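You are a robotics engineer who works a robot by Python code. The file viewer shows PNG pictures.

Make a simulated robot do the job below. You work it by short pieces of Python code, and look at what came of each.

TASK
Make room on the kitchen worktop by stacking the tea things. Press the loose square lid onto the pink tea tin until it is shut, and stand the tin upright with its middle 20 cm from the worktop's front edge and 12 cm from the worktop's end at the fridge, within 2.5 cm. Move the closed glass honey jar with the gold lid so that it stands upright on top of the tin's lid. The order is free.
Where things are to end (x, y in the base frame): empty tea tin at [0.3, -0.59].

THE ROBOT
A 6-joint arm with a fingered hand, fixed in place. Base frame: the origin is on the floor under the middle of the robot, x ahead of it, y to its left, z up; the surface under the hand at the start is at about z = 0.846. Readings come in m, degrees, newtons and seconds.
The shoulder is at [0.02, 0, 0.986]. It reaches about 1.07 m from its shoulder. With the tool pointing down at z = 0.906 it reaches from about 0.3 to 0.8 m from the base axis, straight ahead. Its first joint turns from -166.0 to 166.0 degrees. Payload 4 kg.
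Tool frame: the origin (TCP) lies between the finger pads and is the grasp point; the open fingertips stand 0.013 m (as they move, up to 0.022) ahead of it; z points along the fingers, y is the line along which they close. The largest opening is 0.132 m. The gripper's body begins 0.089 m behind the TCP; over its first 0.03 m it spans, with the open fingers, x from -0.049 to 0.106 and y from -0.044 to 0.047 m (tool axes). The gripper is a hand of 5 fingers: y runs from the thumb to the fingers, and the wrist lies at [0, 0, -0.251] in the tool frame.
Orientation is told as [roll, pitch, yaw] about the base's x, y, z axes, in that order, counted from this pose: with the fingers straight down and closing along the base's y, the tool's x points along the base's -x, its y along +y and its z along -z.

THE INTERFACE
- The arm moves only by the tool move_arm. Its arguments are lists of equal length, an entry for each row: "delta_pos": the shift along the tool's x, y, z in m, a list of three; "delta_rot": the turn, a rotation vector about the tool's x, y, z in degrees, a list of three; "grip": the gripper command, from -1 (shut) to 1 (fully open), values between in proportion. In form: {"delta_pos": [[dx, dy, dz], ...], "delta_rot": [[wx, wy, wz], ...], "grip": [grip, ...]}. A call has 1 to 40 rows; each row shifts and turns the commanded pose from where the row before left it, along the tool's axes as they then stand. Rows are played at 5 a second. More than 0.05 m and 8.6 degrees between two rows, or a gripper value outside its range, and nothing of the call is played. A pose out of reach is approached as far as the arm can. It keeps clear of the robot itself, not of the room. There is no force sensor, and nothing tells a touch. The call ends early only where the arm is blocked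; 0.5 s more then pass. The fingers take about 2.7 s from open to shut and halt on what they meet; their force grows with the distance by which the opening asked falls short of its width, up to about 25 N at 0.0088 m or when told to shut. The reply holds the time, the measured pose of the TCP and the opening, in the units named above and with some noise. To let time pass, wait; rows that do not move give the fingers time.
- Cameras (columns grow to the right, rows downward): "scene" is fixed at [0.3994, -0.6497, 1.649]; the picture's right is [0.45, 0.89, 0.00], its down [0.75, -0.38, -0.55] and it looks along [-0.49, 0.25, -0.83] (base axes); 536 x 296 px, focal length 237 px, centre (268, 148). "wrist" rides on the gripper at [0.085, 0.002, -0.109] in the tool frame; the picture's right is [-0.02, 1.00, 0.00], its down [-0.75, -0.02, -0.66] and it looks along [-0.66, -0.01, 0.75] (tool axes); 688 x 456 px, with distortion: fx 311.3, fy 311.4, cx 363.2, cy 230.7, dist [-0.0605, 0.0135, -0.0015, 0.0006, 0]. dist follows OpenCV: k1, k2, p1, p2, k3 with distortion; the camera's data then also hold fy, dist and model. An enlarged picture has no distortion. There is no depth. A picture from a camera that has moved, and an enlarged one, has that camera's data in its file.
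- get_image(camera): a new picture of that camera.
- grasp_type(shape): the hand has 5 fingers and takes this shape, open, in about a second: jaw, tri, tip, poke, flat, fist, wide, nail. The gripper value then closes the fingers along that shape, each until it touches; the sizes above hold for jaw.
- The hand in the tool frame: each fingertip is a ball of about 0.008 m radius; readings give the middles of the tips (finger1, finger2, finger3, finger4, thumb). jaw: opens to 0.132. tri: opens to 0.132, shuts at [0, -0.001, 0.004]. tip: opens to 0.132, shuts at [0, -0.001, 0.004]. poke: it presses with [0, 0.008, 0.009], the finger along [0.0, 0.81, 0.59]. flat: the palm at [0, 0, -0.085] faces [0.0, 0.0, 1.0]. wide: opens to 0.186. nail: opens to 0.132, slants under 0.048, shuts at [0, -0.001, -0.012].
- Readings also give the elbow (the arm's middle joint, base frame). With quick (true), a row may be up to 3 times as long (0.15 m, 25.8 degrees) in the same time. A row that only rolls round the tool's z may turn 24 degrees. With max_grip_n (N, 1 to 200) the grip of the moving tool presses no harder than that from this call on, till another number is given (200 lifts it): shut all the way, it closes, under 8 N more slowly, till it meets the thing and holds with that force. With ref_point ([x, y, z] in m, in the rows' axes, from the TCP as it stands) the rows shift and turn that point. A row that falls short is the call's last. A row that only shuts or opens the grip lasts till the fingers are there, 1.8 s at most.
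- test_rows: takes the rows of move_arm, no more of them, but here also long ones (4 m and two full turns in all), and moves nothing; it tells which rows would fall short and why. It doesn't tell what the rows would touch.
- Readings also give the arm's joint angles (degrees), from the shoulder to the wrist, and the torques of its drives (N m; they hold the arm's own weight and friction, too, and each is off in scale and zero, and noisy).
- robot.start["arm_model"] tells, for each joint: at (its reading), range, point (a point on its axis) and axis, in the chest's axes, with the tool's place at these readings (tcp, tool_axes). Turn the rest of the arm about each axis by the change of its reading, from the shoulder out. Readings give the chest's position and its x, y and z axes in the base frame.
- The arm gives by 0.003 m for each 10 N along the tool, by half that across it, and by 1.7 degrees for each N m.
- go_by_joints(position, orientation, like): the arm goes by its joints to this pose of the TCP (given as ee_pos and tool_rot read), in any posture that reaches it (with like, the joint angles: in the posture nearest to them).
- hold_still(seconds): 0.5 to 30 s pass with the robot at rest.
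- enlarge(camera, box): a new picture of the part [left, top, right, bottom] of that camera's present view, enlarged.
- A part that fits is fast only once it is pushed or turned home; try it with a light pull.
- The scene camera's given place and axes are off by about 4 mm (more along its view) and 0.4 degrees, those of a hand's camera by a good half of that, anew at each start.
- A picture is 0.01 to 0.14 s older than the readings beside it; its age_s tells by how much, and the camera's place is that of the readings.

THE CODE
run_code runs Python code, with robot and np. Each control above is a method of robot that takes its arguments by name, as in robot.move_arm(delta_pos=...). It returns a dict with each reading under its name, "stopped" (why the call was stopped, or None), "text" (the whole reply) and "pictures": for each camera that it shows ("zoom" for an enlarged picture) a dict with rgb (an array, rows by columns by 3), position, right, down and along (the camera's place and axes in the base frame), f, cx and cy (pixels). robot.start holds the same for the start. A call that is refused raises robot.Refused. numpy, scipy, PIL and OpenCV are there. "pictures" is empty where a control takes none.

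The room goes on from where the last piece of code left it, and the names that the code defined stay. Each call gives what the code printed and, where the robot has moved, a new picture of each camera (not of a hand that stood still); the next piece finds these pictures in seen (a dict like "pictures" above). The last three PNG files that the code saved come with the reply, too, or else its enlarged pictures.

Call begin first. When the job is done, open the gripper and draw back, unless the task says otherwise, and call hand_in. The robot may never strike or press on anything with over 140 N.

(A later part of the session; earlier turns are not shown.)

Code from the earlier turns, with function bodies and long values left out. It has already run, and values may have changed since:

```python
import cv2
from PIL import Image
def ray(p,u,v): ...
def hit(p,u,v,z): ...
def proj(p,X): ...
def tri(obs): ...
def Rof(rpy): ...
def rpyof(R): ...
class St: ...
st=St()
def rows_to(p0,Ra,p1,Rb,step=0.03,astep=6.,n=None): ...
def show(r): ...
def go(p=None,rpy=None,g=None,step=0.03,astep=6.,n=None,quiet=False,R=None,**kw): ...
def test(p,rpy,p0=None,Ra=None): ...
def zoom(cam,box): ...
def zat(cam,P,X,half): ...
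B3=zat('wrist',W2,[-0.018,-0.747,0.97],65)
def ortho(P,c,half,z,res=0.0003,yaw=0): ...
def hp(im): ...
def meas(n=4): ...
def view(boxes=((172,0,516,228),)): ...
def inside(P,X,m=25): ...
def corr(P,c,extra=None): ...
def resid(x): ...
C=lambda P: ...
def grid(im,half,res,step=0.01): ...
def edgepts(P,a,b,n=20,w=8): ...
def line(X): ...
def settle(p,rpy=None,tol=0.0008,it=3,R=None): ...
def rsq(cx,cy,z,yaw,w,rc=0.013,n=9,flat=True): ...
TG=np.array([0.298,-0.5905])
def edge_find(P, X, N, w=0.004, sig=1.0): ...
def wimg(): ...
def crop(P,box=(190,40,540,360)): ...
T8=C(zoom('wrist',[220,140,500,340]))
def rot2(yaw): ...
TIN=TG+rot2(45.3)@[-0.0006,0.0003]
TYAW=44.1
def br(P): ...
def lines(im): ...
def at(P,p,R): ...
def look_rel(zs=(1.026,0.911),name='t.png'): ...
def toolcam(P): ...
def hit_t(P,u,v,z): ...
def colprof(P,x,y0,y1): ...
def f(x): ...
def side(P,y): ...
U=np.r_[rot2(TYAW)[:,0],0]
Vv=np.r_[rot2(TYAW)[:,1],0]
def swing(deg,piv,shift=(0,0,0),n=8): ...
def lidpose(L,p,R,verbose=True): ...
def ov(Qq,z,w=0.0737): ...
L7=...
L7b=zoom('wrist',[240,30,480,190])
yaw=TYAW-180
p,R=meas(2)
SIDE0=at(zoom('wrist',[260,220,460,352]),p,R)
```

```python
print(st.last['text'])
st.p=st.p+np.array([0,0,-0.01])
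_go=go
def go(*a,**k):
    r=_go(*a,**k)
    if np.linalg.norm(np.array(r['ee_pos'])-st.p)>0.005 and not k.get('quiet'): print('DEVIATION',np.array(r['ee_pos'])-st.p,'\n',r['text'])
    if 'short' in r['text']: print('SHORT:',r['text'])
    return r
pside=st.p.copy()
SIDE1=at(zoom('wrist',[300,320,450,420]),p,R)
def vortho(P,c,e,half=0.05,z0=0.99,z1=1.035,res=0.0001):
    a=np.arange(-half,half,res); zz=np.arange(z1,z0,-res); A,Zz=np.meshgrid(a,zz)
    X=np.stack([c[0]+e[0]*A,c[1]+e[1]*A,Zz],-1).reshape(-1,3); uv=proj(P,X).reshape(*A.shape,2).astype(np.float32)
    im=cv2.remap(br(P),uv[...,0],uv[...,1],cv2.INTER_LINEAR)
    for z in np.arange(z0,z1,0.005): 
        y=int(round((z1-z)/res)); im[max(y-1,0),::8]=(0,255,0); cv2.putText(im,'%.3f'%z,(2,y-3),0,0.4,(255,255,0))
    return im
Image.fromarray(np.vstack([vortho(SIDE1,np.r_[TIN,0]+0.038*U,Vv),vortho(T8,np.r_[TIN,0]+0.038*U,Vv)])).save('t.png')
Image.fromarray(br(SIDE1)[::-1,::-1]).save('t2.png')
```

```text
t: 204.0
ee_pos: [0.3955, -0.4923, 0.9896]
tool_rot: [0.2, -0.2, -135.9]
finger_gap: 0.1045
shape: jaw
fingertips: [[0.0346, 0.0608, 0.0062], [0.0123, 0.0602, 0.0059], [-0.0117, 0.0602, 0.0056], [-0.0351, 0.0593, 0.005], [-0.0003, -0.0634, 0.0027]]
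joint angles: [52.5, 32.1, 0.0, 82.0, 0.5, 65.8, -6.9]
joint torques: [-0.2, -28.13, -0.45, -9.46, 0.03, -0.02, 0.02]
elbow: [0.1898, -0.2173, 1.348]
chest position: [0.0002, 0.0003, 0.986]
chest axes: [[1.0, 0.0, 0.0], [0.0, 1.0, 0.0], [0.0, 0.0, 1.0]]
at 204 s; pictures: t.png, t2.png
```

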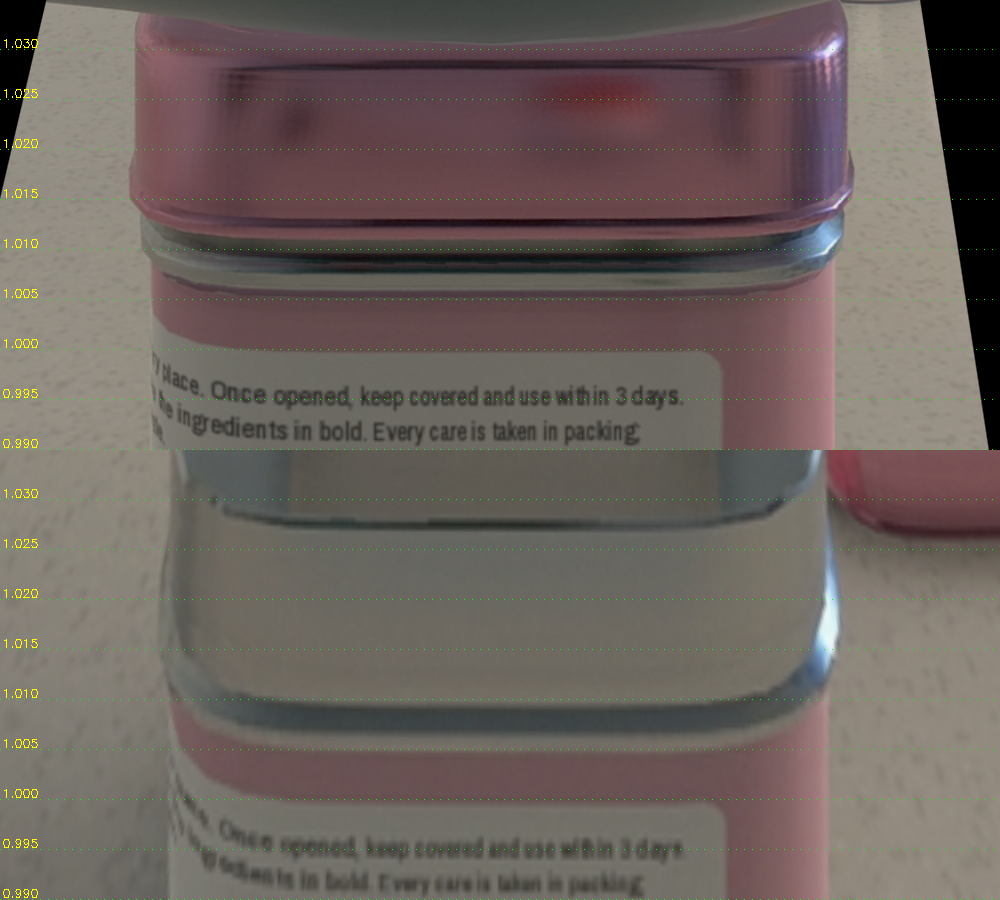

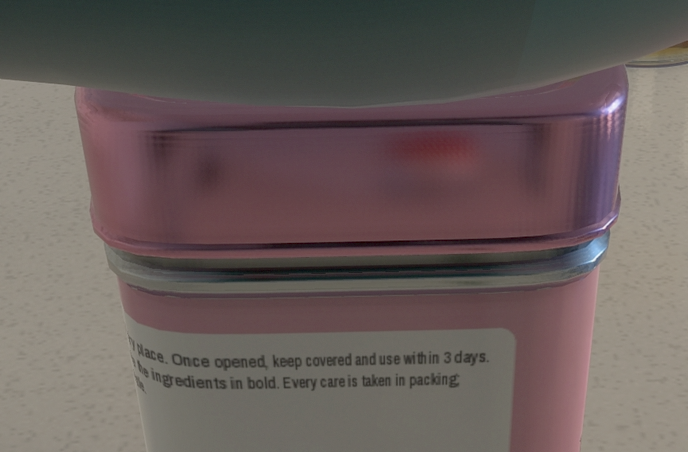

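```python
go(st.p+[0,0,0.10],step=0.02)
r=robot.grasp_type(shape='fist'); r=robot.hold_still(seconds=1.5); print(r['text'])
go(np.r_[TIN,1.09]+0.03*U,step=0.02)
print(st.last['fingertips'])
zf=zoom('scene',[230,196,370,296])
Image.fromarray(br(zf)).save('t.png')
```

```text
t 205.5 pos [0.3963, -0.494, 1.0903] rot [0.2, -0.2, -135.9] gap 0.1045 stopped None
   j [52.5, 29.7, 0.0, 69.8, 1.2, 80.3, -7.7] tq [-0.52, -28.12, -0.54, -9.38, 0.09, 0.05, -0.05]
t: 208.6
ee_pos: [0.3961, -0.4938, 1.0906]
tool_rot: [0.2, -0.2, -135.9]
finger_gap: 0.0
shape: fist
fingertips: [[0.0353, -0.032, -0.1047], [0.0117, -0.0387, -0.0443], [-0.0126, -0.039, -0.0446], [-0.0358, -0.033, -0.1077], [-0.0006, 0.0039, -0.006]]
joint angles: [52.5, 29.7, 0.0, 69.8, 1.3, 80.3, -7.7]
joint torques: [-0.01, -27.51, -0.67, -9.68, -0.02, 0.09, -0.02]
elbow: [0.1793, -0.2043, 1.3599]
chest position: [0.0002, 0.0003, 0.986]
chest axes: [[1.0, 0.0, 0.0], [0.0, 1.0, 0.0], [0.0, 0.0, 1.0]]
t 210.3 pos [0.3171, -0.5669, 1.0892] rot [0.2, -0.2, -135.9] gap 0.0 stopped None
   j [62.2, 32.7, 0.0, 64.8, 0.9, 82.3, -17.1] tq [-0.61, -29.15, -0.36, -9.69, 0.04, 0.1, -0.03]
[[0.0353, -0.032, -0.1047], [0.0117, -0.0387, -0.0443], [-0.0126, -0.039, -0.0446], [-0.0358, -0.033, -0.1077], [-0.0006, 0.0039, -0.006]]
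at 210 s; pictures: scene, wrist, t.png
```

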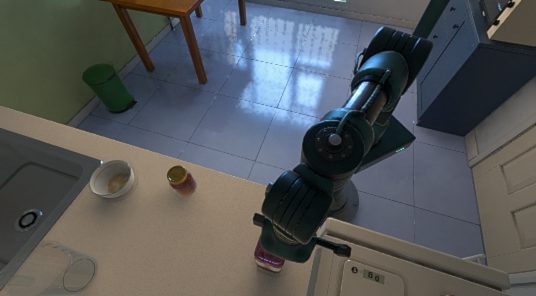

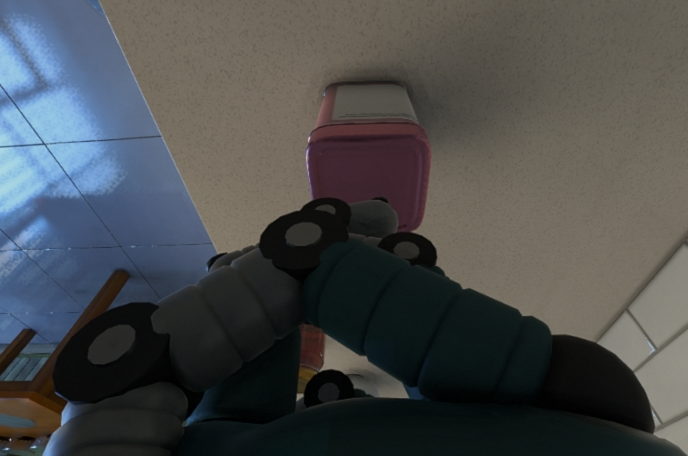

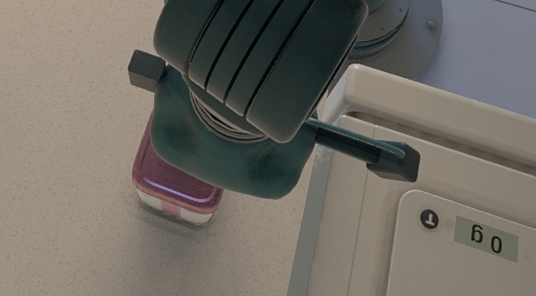

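```python
p,R=meas(2); F0=at(zoom('wrist',[260,90,480,240]),p,R)
Image.fromarray(grid(ortho(F0,TIN,0.05,1.028,0.0002,yaw=TYAW),0.05,0.0002)).save('t.png')
go(np.r_[TIN,1.045]+Rof([0,0,yaw])@np.array([0,0.002,0]),step=0.01)
r=robot.hold_still(seconds=0.5)
for k in range(9):
    go(st.p+[0,0,-0.003],quiet=True); r=robot.hold_still(seconds=0.5)
    F=(r['joint torques'][1]+30.4)/0.64
    print(round(st.p[2],4),r['ee_pos'],r['tool_rot'],r['joint torques'][1:6],'F~%.0f'%F,r['fingertips'][4])
    if F>14: break
```

```text
t 213.0 pos [0.2988, -0.5909, 1.0418] rot [0.2, -0.2, -136.0] gap 0.0 stopped None
   j [64.7, 35.2, 0.0, 67.7, 0.7, 76.9, -19.3] tq [-0.61, -30.43, -0.7, -9.26, 0.09, 0.04, -0.07]
1.042 [0.2976, -0.5905, 1.0388] [0.2, -0.2, -135.9] [-30.02, -0.27, -9.4, 0.02, 0.05] F~1 [-0.0006, 0.0039, -0.006]
1.039 [0.2978, -0.5909, 1.0365] [0.2, -0.2, -135.9] [-30.12, -0.53, -9.46, 0.05, 0.07] F~0 [-0.0006, 0.0039, -0.006]
1.036 [0.2979, -0.5911, 1.0335] [0.2, -0.2, -135.9] [-30.06, -0.53, -9.54, 0.02, 0.09] F~1 [-0.0006, 0.0039, -0.006]
1.033 [0.2974, -0.5911, 1.0309] [0.2, -0.2, -135.9] [-29.04, -0.63, -9.03, -0.01, -0.04] F~2 [0.0001, 0.0054, -0.0048]
1.03 [0.2978, -0.5906, 1.0304] [0.2, -0.3, -136.0] [-26.4, -0.45, -7.65, -0.08, -0.11] F~6 [-0.0004, 0.0051, -0.0066]
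1.027 [0.2974, -0.5906, 1.0302] [0.2, -0.3, -136.0] [-22.82, -0.69, -6.49, 0.16, -0.51] F~12 [-0.0003, 0.0059, -0.0067]
1.024 [0.2972, -0.591, 1.0299] [0.5, -0.3, -136.0] [-19.95, -0.46, -4.71, -0.02, -0.32] F~16 [-0.0003, 0.0059, -0.0067]
at 221 s; pictures: scene, wrist, t.png
```

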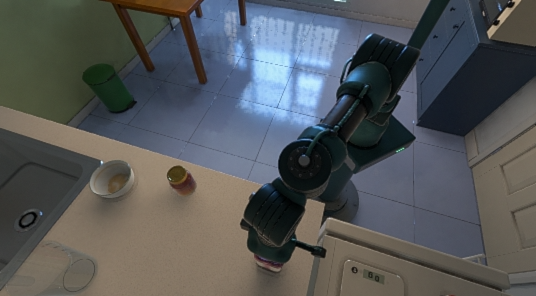

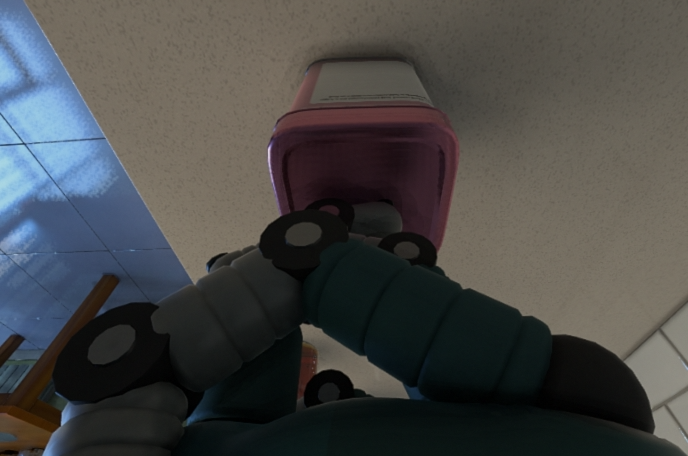

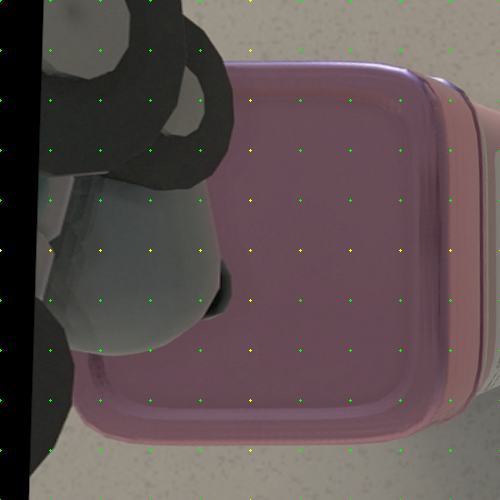

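```python
I=[zoom('wrist',[270,70,460,196])]
for k in range(6):
    go(st.p+[0,0,-0.003],quiet=True); r=robot.hold_still(seconds=0.5)
    F=(r['joint torques'][1]+30.4)/0.64
    print(round(st.p[2],4),r['ee_pos'],r['tool_rot'],r['joint torques'][1:6],'F~%.0f'%F,r['fingertips'][4])
    I.append(zoom('wrist',[270,70,460,196]))
    if F>42 or r['ee_pos'][2]-st.p[2]>0.019: break
Image.fromarray(np.hstack([lines(br(I[0])),lines(br(I[-1]))])).save('t.png')
```

```text
1.021 [0.2973, -0.591, 1.0296] [0.6, -0.3, -136.0] [-15.39, -0.51, -3.02, -0.18, -0.77] F~23 [-0.0003, 0.0059, -0.0067]
1.018 [0.2971, -0.5905, 1.0297] [0.8, -0.4, -135.9] [-11.56, -0.53, -1.37, 0.2, -1.17] F~29 [0.0, 0.0056, -0.0075]
1.015 [0.2972, -0.5907, 1.0296] [1.1, -0.4, -136.0] [-6.88, -0.5, 0.23, 0.07, -1.69] F~37 [0.0, 0.0056, -0.0075]
1.012 [0.2949, -0.5904, 1.0288] [1.1, -0.3, -135.9] [-4.58, -0.42, 1.99, 0.23, -1.59] F~40 [-0.0001, 0.0074, -0.0068]
1.009 [0.2972, -0.5896, 1.0272] [1.2, -0.3, -135.9] [-0.82, -0.4, 3.49, 0.04, -1.88] F~46 [0.0002, 0.0066, -0.0083]
at 226 s; pictures: scene, wrist, t.png
```

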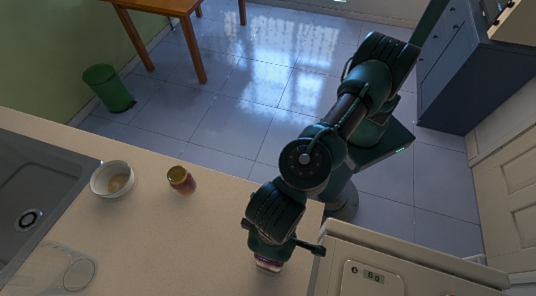

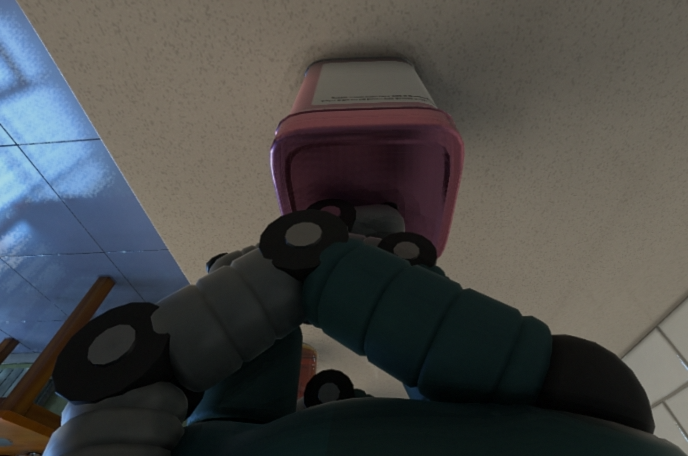

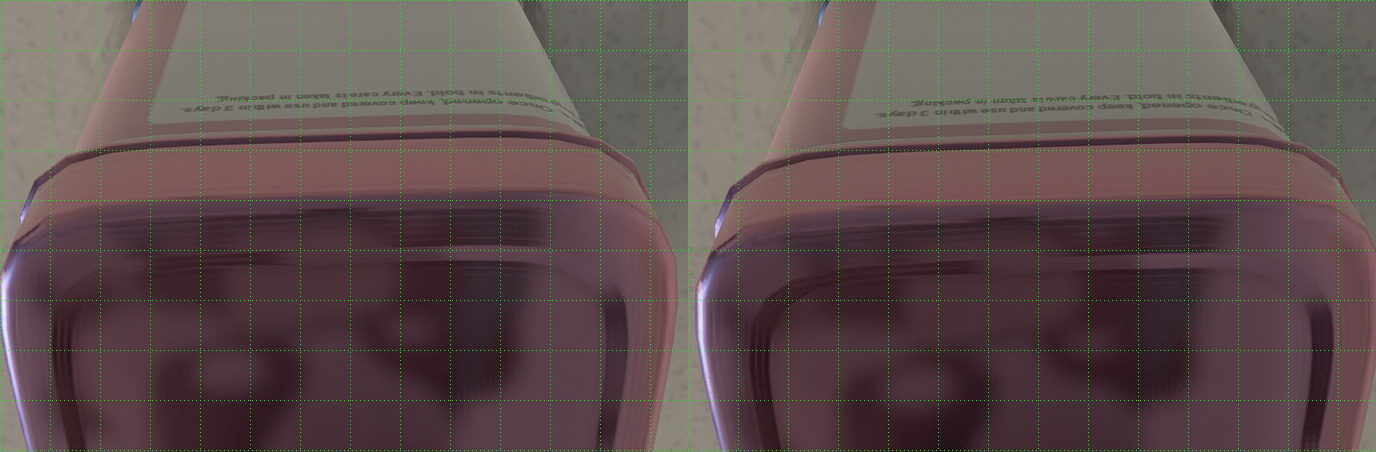

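```python
go(np.r_[st.p[:2],1.036],step=0.004)
go(np.r_[st.p[:2],1.09],step=0.015)
go(np.r_[pside[:2],1.09],step=0.025)
robot.grasp_type(shape='jaw'); st.g=1.0; robot.hold_still(seconds=1.5)
go(pside+[0,0,0.006],g=0.6,step=0.02)
p,R=meas(2); SIDE2=at(zoom('wrist',[300,315,450,415]),p,R)
Image.fromarray(np.vstack([vortho(SIDE1,np.r_[TIN,0]+0.038*U,Vv),vortho(SIDE2,np.r_[TIN,0]+0.038*U,Vv)])).save('t.png')
```

```text
t 228.0 pos [0.2978, -0.593, 1.0352] rot [0.4, -0.2, -136.0] gap 0.0 stopped None
   j [64.8, 35.4, 0.0, 68.4, 0.5, 75.8, -19.2] tq [0.03, -26.62, -0.46, -7.83, 0.17, 0.49, -0.07]
t 229.4 pos [0.2987, -0.5909, 1.0884] rot [0.1, -0.1, -136.0] gap 0.0 stopped None
   j [64.5, 34.9, 0.0, 60.9, 1.6, 84.0, -20.1] tq [-0.22, -29.15, -0.63, -9.51, 0.07, 0.06, -0.06]
t 231.1 pos [0.3964, -0.4923, 1.0897] rot [0.1, -0.2, -136.0] gap 0.0 stopped None
   j [52.2, 29.7, 0.0, 70.1, 1.8, 80.1, -8.0] tq [0.45, -26.88, -0.65, -9.58, 0.04, 0.15, -0.01]
t 235.1 pos [0.3956, -0.4949, 0.9942] rot [0.1, -0.1, -136.0] gap 0.0144 stopped None
   j [52.6, 32.1, 0.0, 81.1, 0.5, 66.6, -7.0] tq [-0.19, -28.56, -0.34, -8.92, -0.06, -0.03, -0.02]
at 237 s; pictures: scene, wrist, t.png
```

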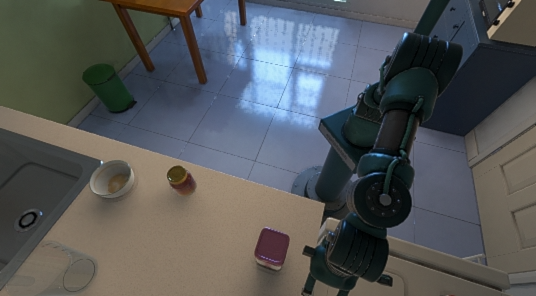

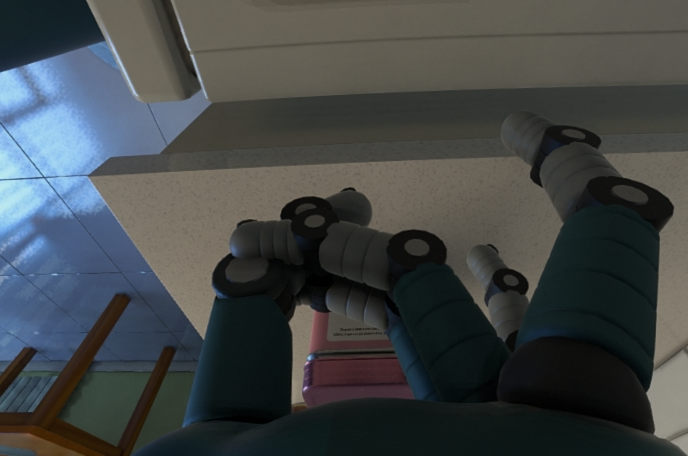

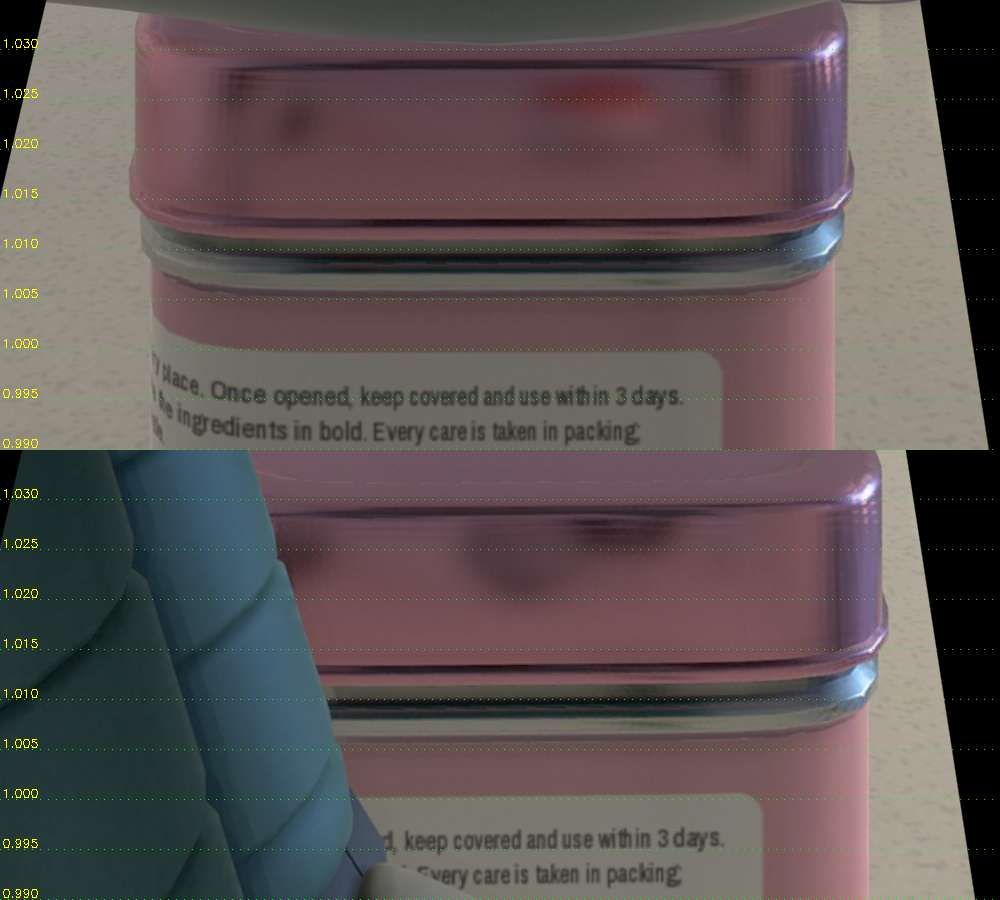

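```python
print(st.last['fingertips'])
go(np.r_[pside[:2],1.10],step=0.02)
r=go(g=1.0); r=robot.hold_still(seconds=2); print(r['fingertips'],r['finger_gap'])
if r['finger_gap']<0.1:
    r=robot.grasp_type(shape='wide'); r=robot.hold_still(seconds=2); print('wide',r['fingertips'],r['finger_gap'])
```

```text
[[0.0351, 0.0609, 0.0054], [0.0122, -0.0381, -0.0278], [-0.0114, -0.0386, -0.0282], [-0.0349, 0.0607, 0.0051], [0.0, -0.0056, 0.0035]]
t 240.2 pos [0.3956, -0.4941, 1.1016] rot [0.1, -0.1, -136.0] gap 0.0819 stopped None
   j [52.4, 29.8, 0.0, 67.9, 1.5, 82.1, -7.8] tq [-0.62, -27.25, -0.48, -9.33, 0.07, -0.02, -0.03]
t 245.4 pos [0.3956, -0.4941, 1.1013] rot [0.1, -0.1, -136.0] gap 0.0951 stopped None
   j [52.4, 29.9, 0.0, 67.9, 1.5, 82.1, -7.9] tq [-0.09, -27.81, -0.53, -9.53, 0.01, 0.02, -0.04]
[[0.035, 0.0738, 0.0054], [0.0124, -0.0399, -0.0266], [-0.0117, -0.0394, -0.0267], [-0.0355, 0.0736, 0.0054], [0.0, -0.0208, 0.0122]] 0.0951
wide [[0.0348, 0.1011, -0.0122], [0.0112, -0.046, -0.0268], [-0.012, -0.046, -0.0286], [-0.0352, 0.1031, -0.0128], [0.0002, -0.0252, 0.0112]] 0.1064
at 251 s; pictures: scene, wrist
```

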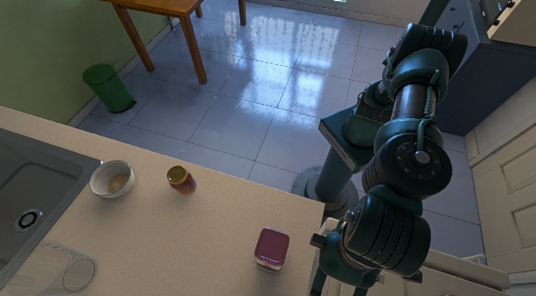

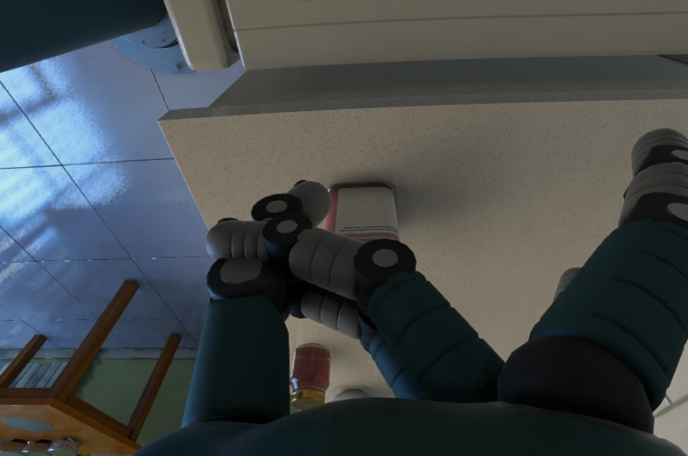

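```python
r=robot.grasp_type(shape='flat'); print(r['fingertips']); r=robot.hold_still(seconds=2); print('flat',r['fingertips'],r['finger_gap'])
```

```text
[[0.0349, 0.0118, 0.0138], [0.0119, -0.0289, -0.005], [-0.012, -0.0291, -0.0049], [-0.0355, 0.0112, 0.0155], [0.0, -0.0081, 0.0118]]
flat [[0.0351, 0.0089, 0.0136], [0.0129, -0.0279, -0.0042], [-0.0123, -0.0275, -0.004], [-0.0351, 0.0093, 0.0142], [-0.0002, -0.0063, 0.0109]] 0.1261
at 256 s; pictures: scene, wrist
```

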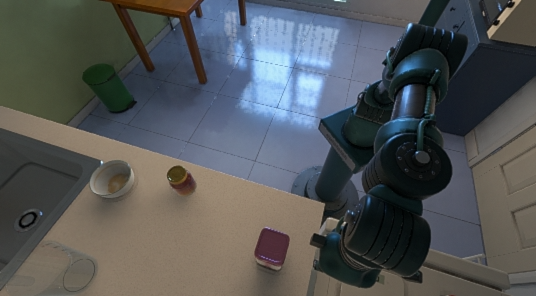

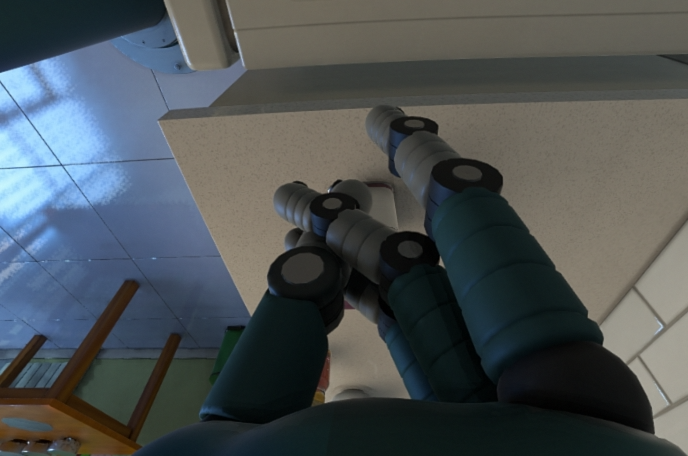

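```python
r=robot.grasp_type(shape='jaw'); print(r['fingertips']); r=robot.hold_still(seconds=2); print('jaw',r['fingertips'],r['finger_gap'])
```

```text
[[0.0352, 0.0704, 0.0064], [0.0118, -0.0278, -0.0108], [-0.0123, -0.0278, -0.0099], [-0.0355, 0.0674, 0.0082], [0.0, -0.0115, 0.0114]]
jaw [[0.036, 0.074, 0.0052], [0.0118, -0.0278, -0.0108], [-0.0126, -0.0282, -0.011], [-0.035, 0.0741, 0.0057], [-0.0003, -0.0088, 0.0096]] 0.0209
at 259 s; pictures: scene, wrist
```

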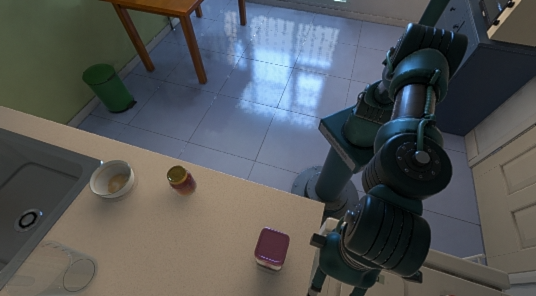

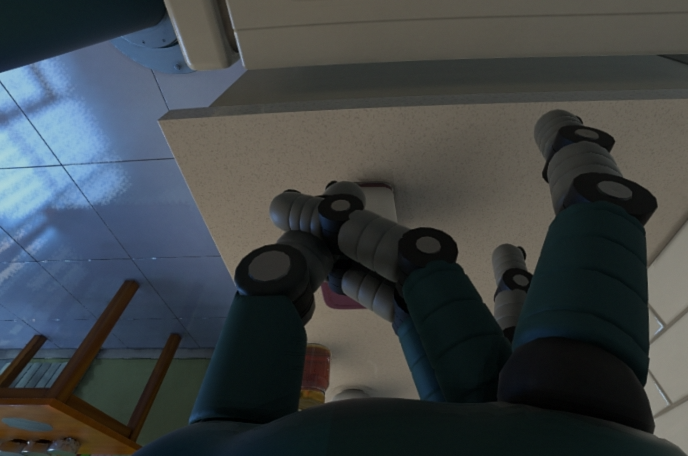

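```python
def tips(r): return [r['fingertips'][i][1:] for i in (1,2,4)]
def free(r): f=r['fingertips']; return f[1][1]>f[4][1]+0.01 and f[2][1]>f[4][1]+0.01
r=go(g=1.0,max_grip_n=200,quiet=True); r=robot.hold_still(seconds=1); print(tips(r))
for sh in ['flat','wide','flat','jaw']:
    r=robot.grasp_type(shape=sh); a=tips(r); r=robot.hold_still(seconds=1.5); print(sh,a,tips(r))
    if free(r): break
```

```text
[[-0.0278, -0.0108], [-0.0282, -0.011], [-0.008, 0.0104]]
flat [[-0.0198, 0.0025], [-0.0187, 0.0024], [0.0001, 0.0094]] [[-0.0143, 0.005], [-0.0161, 0.0039], [0.0048, 0.0084]]
wide [[0.0907, -0.0041], [0.0903, -0.0031], [-0.0763, 0.0019]] [[0.1018, -0.0119], [0.1034, -0.0121], [-0.103, -0.0179]]
at 267 s; pictures: scene, wrist
```

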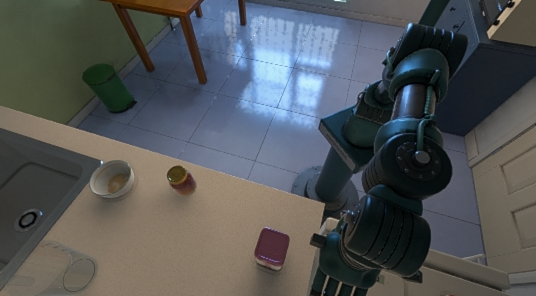

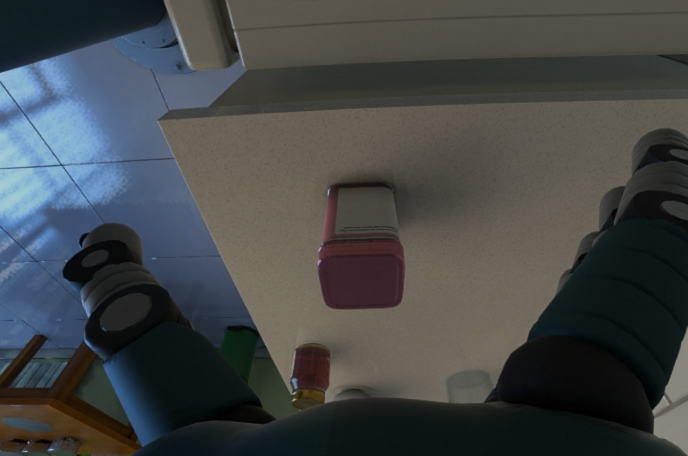

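```python
r=robot.grasp_type(shape='jaw'); r=robot.hold_still(seconds=1.5); print(r['fingertips']); st.g=1.0
off=Rof([0,0,yaw])@np.array([0,0.002,0])
go(np.r_[TIN,1.10]+off,g=0.6,step=0.025)
go(np.r_[TIN,1.06]+off,step=0.012)
p,R=meas(2); H1=at(zoom('wrist',[210,50,520,256]),p,R)
Image.fromarray(grid(ortho(H1,TIN,0.05,1.027,0.0002,yaw=TYAW),0.05,0.0002)).save('t.png')
```

```text
[[0.0345, 0.0736, 0.0049], [0.0123, 0.0747, 0.0056], [-0.012, 0.0741, 0.005], [-0.0344, 0.0738, 0.0045], [0.0, -0.0752, 0.0036]]
t 271.5 pos [0.2992, -0.5901, 1.0991] rot [0.1, -0.1, -136.0] gap 0.1059 stopped None
   j [64.5, 34.8, 0.0, 59.2, 1.5, 85.8, -20.1] tq [-0.36, -30.0, -0.32, -9.09, -0.03, -0.07, -0.01]
t 272.8 pos [0.297, -0.5909, 1.0593] rot [0.1, -0.1, -136.0] gap 0.1058 stopped None
   j [64.7, 34.9, 0.0, 65.4, 0.9, 79.5, -19.6] tq [0.12, -30.02, -0.46, -9.34, -0.04, -0.06, -0.03]
at 274 s; pictures: scene, wrist, t.png
```

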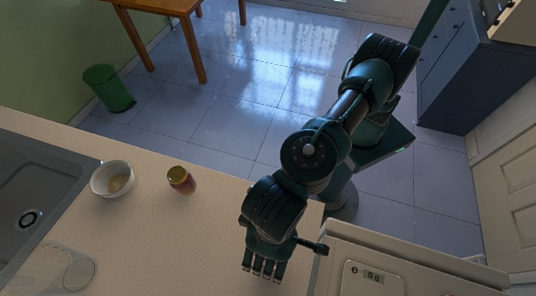

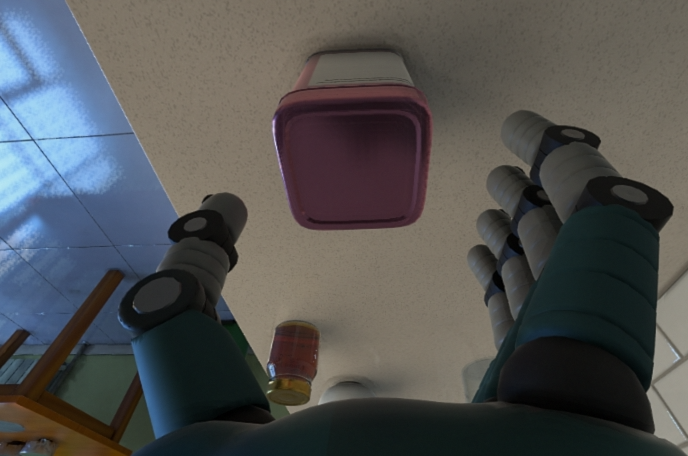

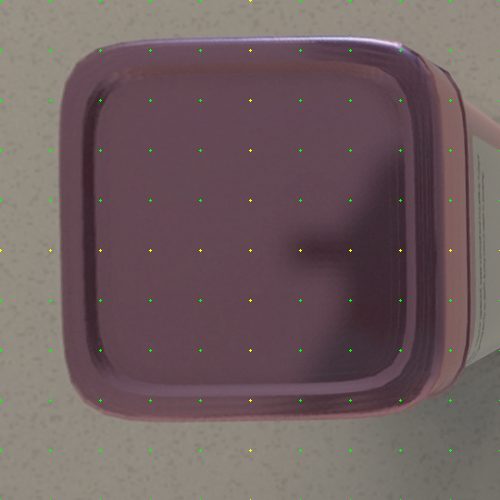

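```python
TIN=TIN+rot2(TYAW)@[0.0,0.0044]; TYAW=44.9; yaw=TYAW-180; off=Rof([0,0,yaw])@np.array([0,0.002,0])
U=np.r_[rot2(TYAW)[:,0],0]; Vv=np.r_[rot2(TYAW)[:,1],0]
go(np.r_[TIN,1.05]+off,[0,0,yaw],g=0.5,step=0.01,quiet=True)
go(np.r_[TIN,1.0255]+off,step=0.006)
go(g=0.3,max_grip_n=14,quiet=True)
r=go(g=-1); r=robot.hold_still(seconds=1); show(r); print(r['fingertips'])
pa=meas(1); Ia=zoom('wrist',[240,30,480,190])
r=go(st.p+[0,0,0.007],step=0.002)
pb=meas(2); Ib=zoom('wrist',[240,30,480,190]); print(pa[0],pb[0])
Image.fromarray(np.hstack([lines(br(Ia)),lines(br(Ib))])).save('t.png')
```

```text
t 276.1 pos [0.2946, -0.5886, 1.0242] rot [0.0, -0.4, -135.2] gap 0.0989 stopped None
   j [64.9, 34.9, 0.0, 71.1, 0.6, 73.8, -20.2] tq [0.0, -29.68, -0.76, -9.41, -0.08, -0.1, -0.03]
t 278.7 pos [0.2946, -0.5887, 1.0243] rot [0.0, -0.4, -135.2] gap 0.0768 stopped None
   j [64.9, 34.9, 0.0, 71.0, 0.6, 73.8, -20.2] tq [0.06, -29.82, -0.09, -9.33, -0.06, 0.02, -0.03]
t 279.7 pos [0.2945, -0.5887, 1.0242] rot [0.1, -0.4, -135.2] gap 0.0739 stopped None
   j [64.9, 34.9, 0.0, 71.1, 0.6, 73.7, -20.2] tq [-0.68, -30.69, -0.76, -9.54, 0.03, -0.13, -0.09]
[[0.0344, 0.0412, 0.0052], [0.012, 0.0456, 0.0057], [-0.0121, 0.0458, 0.0047], [-0.0343, 0.0422, 0.0049], [0.0005, -0.0492, 0.003]]
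t 281.4 pos [0.2942, -0.5856, 1.031] rot [0.0, -0.4, -135.2] gap 0.0739 stopped None
   j [64.8, 34.6, 0.0, 70.6, 0.6, 74.6, -20.2] tq [-0.37, -31.16, -0.41, -10.41, 0.11, 0.07, -0.05]
[ 0.2945 -0.5887  1.0242] [ 0.2941 -0.5856  1.031 ]
at 282 s; pictures: scene, wrist, t.png
```

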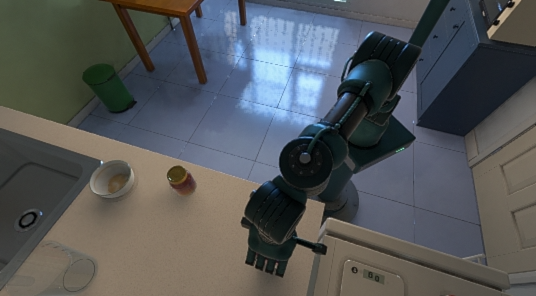

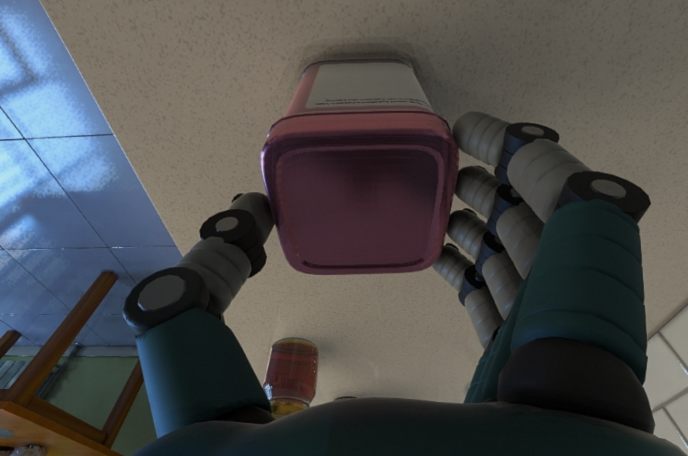

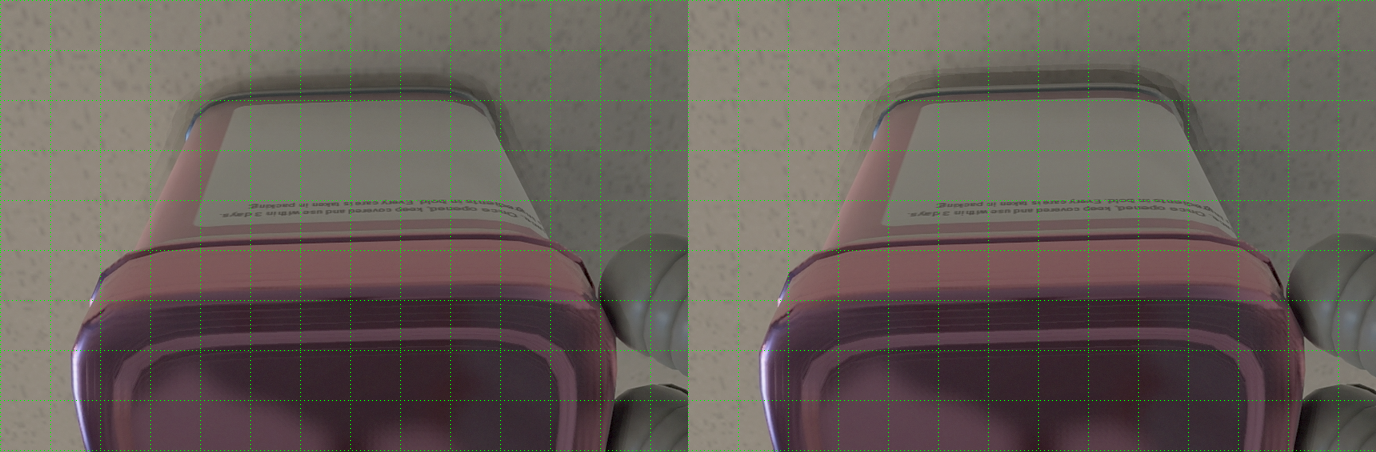

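```python
go(np.r_[TG,st.p[2]]+off,step=0.002)
m,Rm=meas(1)
go(st.p+[0,0,1.0237-m[2]],step=0.0015)
m,Rm=meas(2); show(st.last)
go(g=0.3,quiet=True); go(g=0.6); robot.hold_still(seconds=0.5)
go(np.r_[TG,1.07]+off,step=0.01)
p,R=meas(2); H2=at(zoom('wrist',[210,50,520,256]),p,R)
Image.fromarray(grid(ortho(H2,TG,0.05,1.027,0.0002,yaw=TYAW),0.05,0.0002)).save('t.png')
JAR=np.array([-0.0226,-0.7522])
for z in (0.975,0.99,1.03,1.11,1.13):
    print(z); test(np.r_[JAR,z],[0,0,-135])
```

```text
t 283.3 pos [0.2977, -0.5907, 1.033] rot [0.0, -0.4, -135.2] gap 0.0739 stopped None
   j [64.6, 35.2, 0.0, 69.3, 0.7, 75.3, -20.0] tq [-0.06, -31.78, -0.31, -10.92, 0.06, 0.08, -0.04]
t 285.5 pos [0.2976, -0.5912, 1.0229] rot [0.3, -0.3, -135.4] gap 0.0739 stopped None
   j [64.7, 35.4, 0.0, 70.2, 0.6, 74.0, -20.0] tq [-0.16, -28.23, -0.6, -8.63, 0.04, -0.15, -0.02]
t 286.5 pos [0.2976, -0.5913, 1.0229] rot [0.3, -0.3, -135.4] gap 0.0739 stopped None
   j [64.7, 35.4, 0.0, 70.2, 0.6, 74.0, -20.0] tq [-0.32, -28.44, -0.53, -8.77, 0.04, -0.14, -0.04]
t 288.9 pos [0.2972, -0.5915, 1.0209] rot [0.1, -0.2, -135.2] gap 0.104 stopped None
   j [64.7, 35.6, 0.0, 70.3, 0.6, 74.0, -20.0] tq [-0.1, -29.83, -0.36, -9.44, 0.0, -0.03, -0.06]
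t 291.1 pos [0.2996, -0.5923, 1.0689] rot [0.1, -0.2, -135.2] gap 0.1044 stopped None
   j [64.5, 35.2, 0.0, 63.4, 1.1, 81.2, -20.3] tq [-0.22, -30.53, -0.45, -9.51, 0.02, -0.08, 0.01]
0.975
every row is in reach
fingertips at the last pose, as now bent (base frame): [[0.043, -0.77, 0.969], [0.026, -0.785, 0.968], [0.009, -0.802, 0.969], [-0.007, -0.818, 0.968], [-0.069, -0.707, 0.971]]
0.99
every row is in reach
fingertips at the last pose, as now bent (base frame): [[0.043, -0.77, 0.984], [0.026, -0.785, 0.983], [0.009, -0.802, 0.984], [-0.007, -0.818, 0.983], [-0.069, -0.707, 0.986]]
1.03
every row is in reach
fingertips at the last pose, as now bent (base frame): [[0.043, -0.77, 1.025], [0.026, -0.785, 1.024], [0.009, -0.802, 1.025], [-0.007, -0.818, 1.024], [-0.069, -0.706, 1.027]]
1.11
would fall short: row 8, 9 (row 8: the arm is stretched; short by 0.009 m and 0.0 degrees; no clear posture reaches the last pose from here; it does with the tool turned by [-30.0, 0.0, 0.0] degrees about the base axes)
fingertips at the last pose, as now bent (base frame): [[0.043, -0.769, 1.104], [0.026, -0.785, 1.103], [0.009, -0.802, 1.104], [-0.007, -0.818, 1.103], [-0.069, -0.706, 1.106]]
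1.13
would fall short: row 8, 9 (row 8: the arm is stretched; short by 0.028 m and 0.0 degrees; no clear posture reaches the last pose from here; it does with the tool turned by [-30.0, 0.0, 0.0] degrees about the base axes)
fingertips at the last pose, as now bent (base frame): [[0.043, -0.769, 1.125], [0.026, -0.785, 1.124], [0.009, -0.802, 1.125], [-0.007, -0.818, 1.124], [-0.069, -0.706, 1.127]]
at 292 s; pictures: scene, wrist, t.png
```

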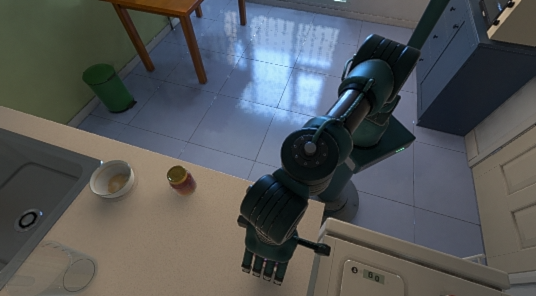

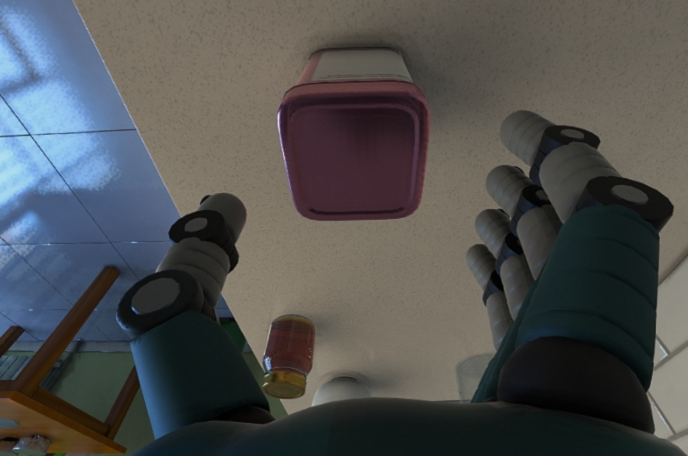

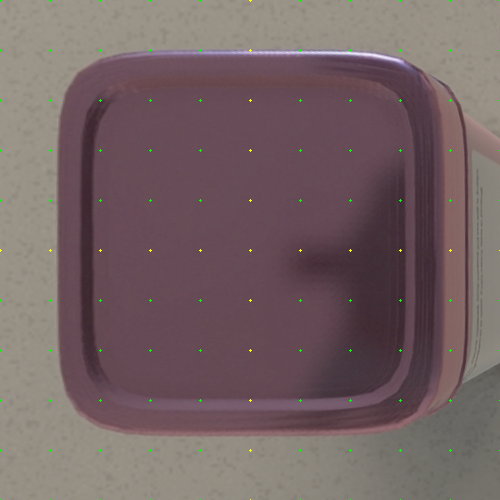

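```python
TIN=TG+rot2(TYAW)@[-0.0006,0.0014]; print(TIN)
go(np.r_[JAR+0.13*U[:2],1.07],[0,0,-135],g=0.8,step=0.025)
go(np.r_[JAR+0.13*U[:2],1.0],step=0.02)
p,R=meas(2); J1=at(zoom('wrist',[250,215,520,395]),p,R)
go(np.r_[JAR+0.08*U[:2],1.055],step=0.02)
go(np.r_[JAR,1.055]+off,step=0.015)
p,R=meas(2); J2=at(zoom('wrist',[220,40,500,226]),p,R)
def vort2(P,c,e):
    return vortho(P,c,e,half=0.05,z0=0.90,z1=1.04,res=0.00025)
Image.fromarray(np.hstack([grid(ortho(P,JAR,0.05,z,0.00025,yaw=45),0.05,0.00025) for z in (1.010,1.016) for P in (J2,C(B3))])).save('t.png')
Image.fromarray(np.hstack([vort2(J1,JAR,Vv),cv2.resize(br(J1)[::-1,::-1],(852,560))])).save('t2.png')
```

```text
[ 0.2966 -0.5899]
t 294.5 pos [0.069, -0.6565, 1.0675] rot [0.1, -0.1, -135.2] gap 0.119 stopped None
   j [85.7, 35.6, 0.0, 62.6, 0.1, 81.5, -40.6] tq [-0.38, -30.62, -0.3, -9.66, 0.01, 0.0, -0.07]
t 295.7 pos [0.069, -0.6602, 0.9982] rot [0.1, -0.2, -135.3] gap 0.119 stopped None
   j [85.7, 37.5, 0.0, 70.4, 0.3, 71.9, -40.7] tq [-0.18, -31.7, -0.49, -9.4, -0.04, -0.01, -0.01]
t 298.0 pos [0.0325, -0.6957, 1.052] rot [0.2, -0.2, -135.3] gap 0.119 stopped None
   j [88.9, 42.2, 0.0, 52.8, 0.4, 84.8, -44.1] tq [-0.42, -32.19, -0.59, -9.09, 0.03, -0.01, -0.08]
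t 299.8 pos [-0.022, -0.7506, 1.0537] rot [0.2, -0.2, -135.3] gap 0.119 stopped None
   j [93.2, 60.8, 0.0, 14.0, -0.1, 104.9, -47.9] tq [-0.27, -38.23, -0.47, -8.52, -0.06, 0.04, 0.01]
at 301 s; pictures: scene, wrist, t.png, t2.png
```

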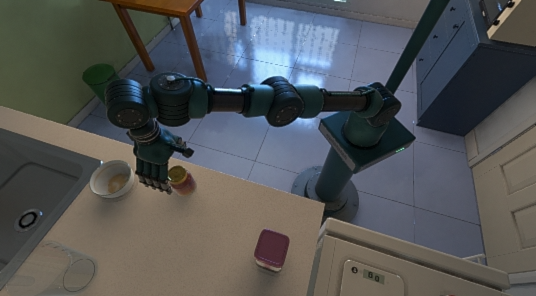

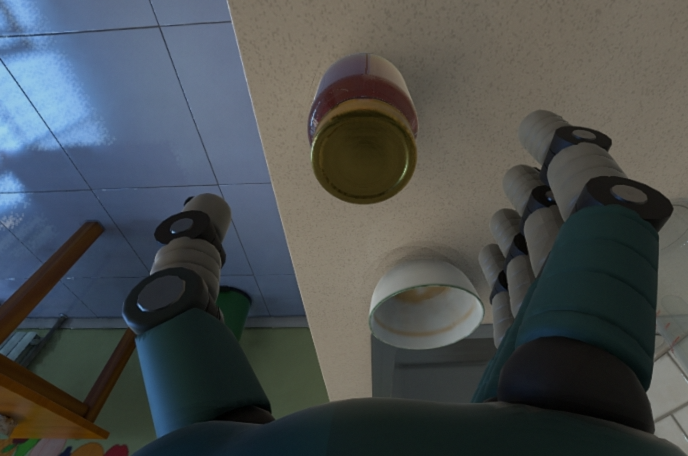

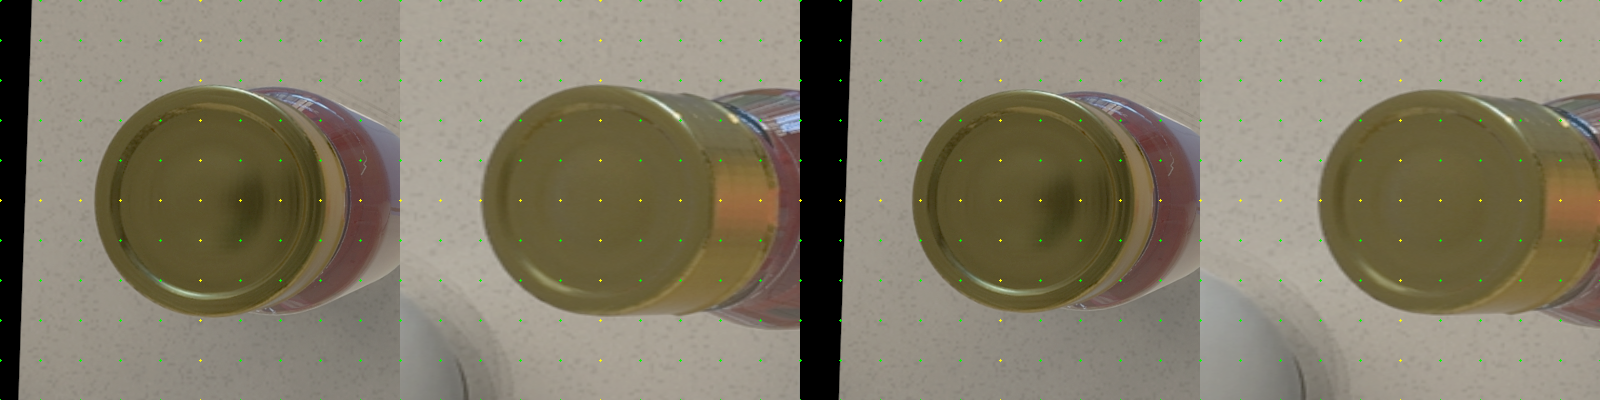

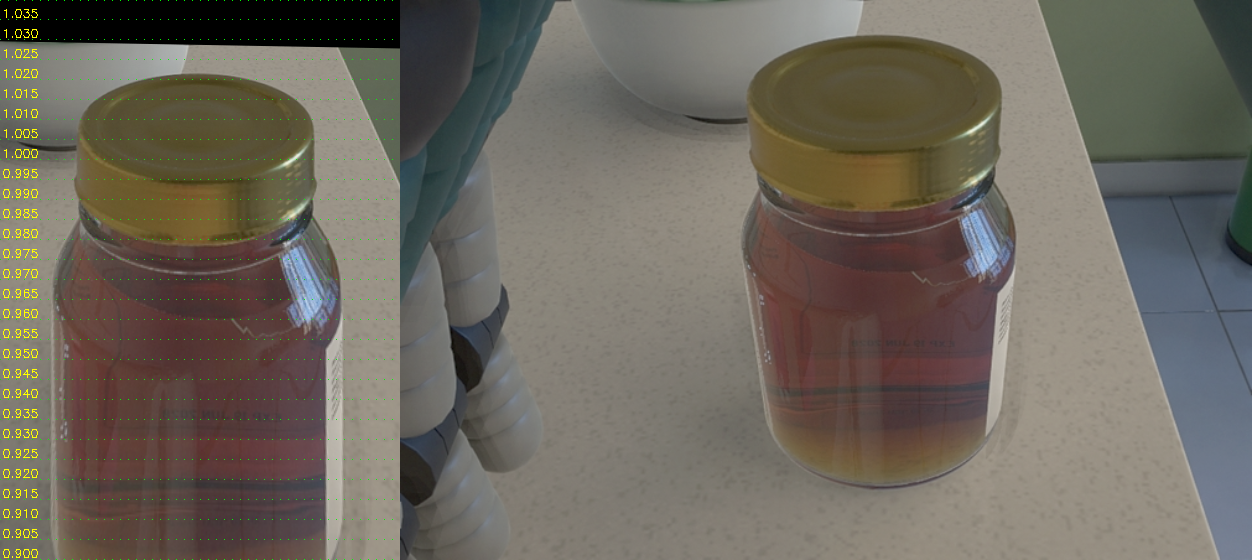

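```python
JAR=np.array([-0.0195,-0.7492]); yaw=-135; off=Rof([0,0,yaw])@np.array([0,0.002,0])
go(np.r_[JAR,1.04]+off,[0,0,yaw],step=0.006)
go(np.r_[JAR,1.0]+off,step=0.008)
p,R=meas(1); J3=at(zoom('wrist',[220,60,520,290]),p,R)
go(np.r_[JAR,0.958]+off,g=0.6,step=0.008)
p,R=meas(2); J4=at(zoom('wrist',[200,60,540,380]),p,R); print(p,np.r_[JAR,0.958]+off)
Image.fromarray(np.hstack([br(J3),br(J4)])).save('t.png')
```

```text
t 301.8 pos [-0.0195, -0.7474, 1.0399] rot [0.1, -0.2, -135.3] gap 0.119 stopped None
   j [93.1, 55.2, 0.0, 28.5, -0.5, 96.0, -47.3] tq [-0.68, -36.2, -0.36, -8.57, 0.07, -0.04, -0.06]
t 303.3 pos [-0.0206, -0.7477, 0.998] rot [0.2, -0.2, -135.3] gap 0.119 stopped None
   j [93.0, 53.5, 0.0, 38.7, 0.3, 87.6, -48.0] tq [-0.47, -37.12, -0.35, -9.41, 0.09, -0.04, -0.07]
t 305.4 pos [-0.0198, -0.7484, 0.9568] rot [0.1, -0.2, -135.3] gap 0.1056 stopped None
   j [93.0, 53.3, 0.0, 45.6, 0.3, 80.8, -48.0] tq [-0.04, -37.14, -0.3, -9.38, -0.04, -0.01, 0.01]
[-0.0198 -0.7483  0.9568] [-0.0181 -0.7506  0.958 ]
at 306 s; pictures: scene, wrist, t.png
```

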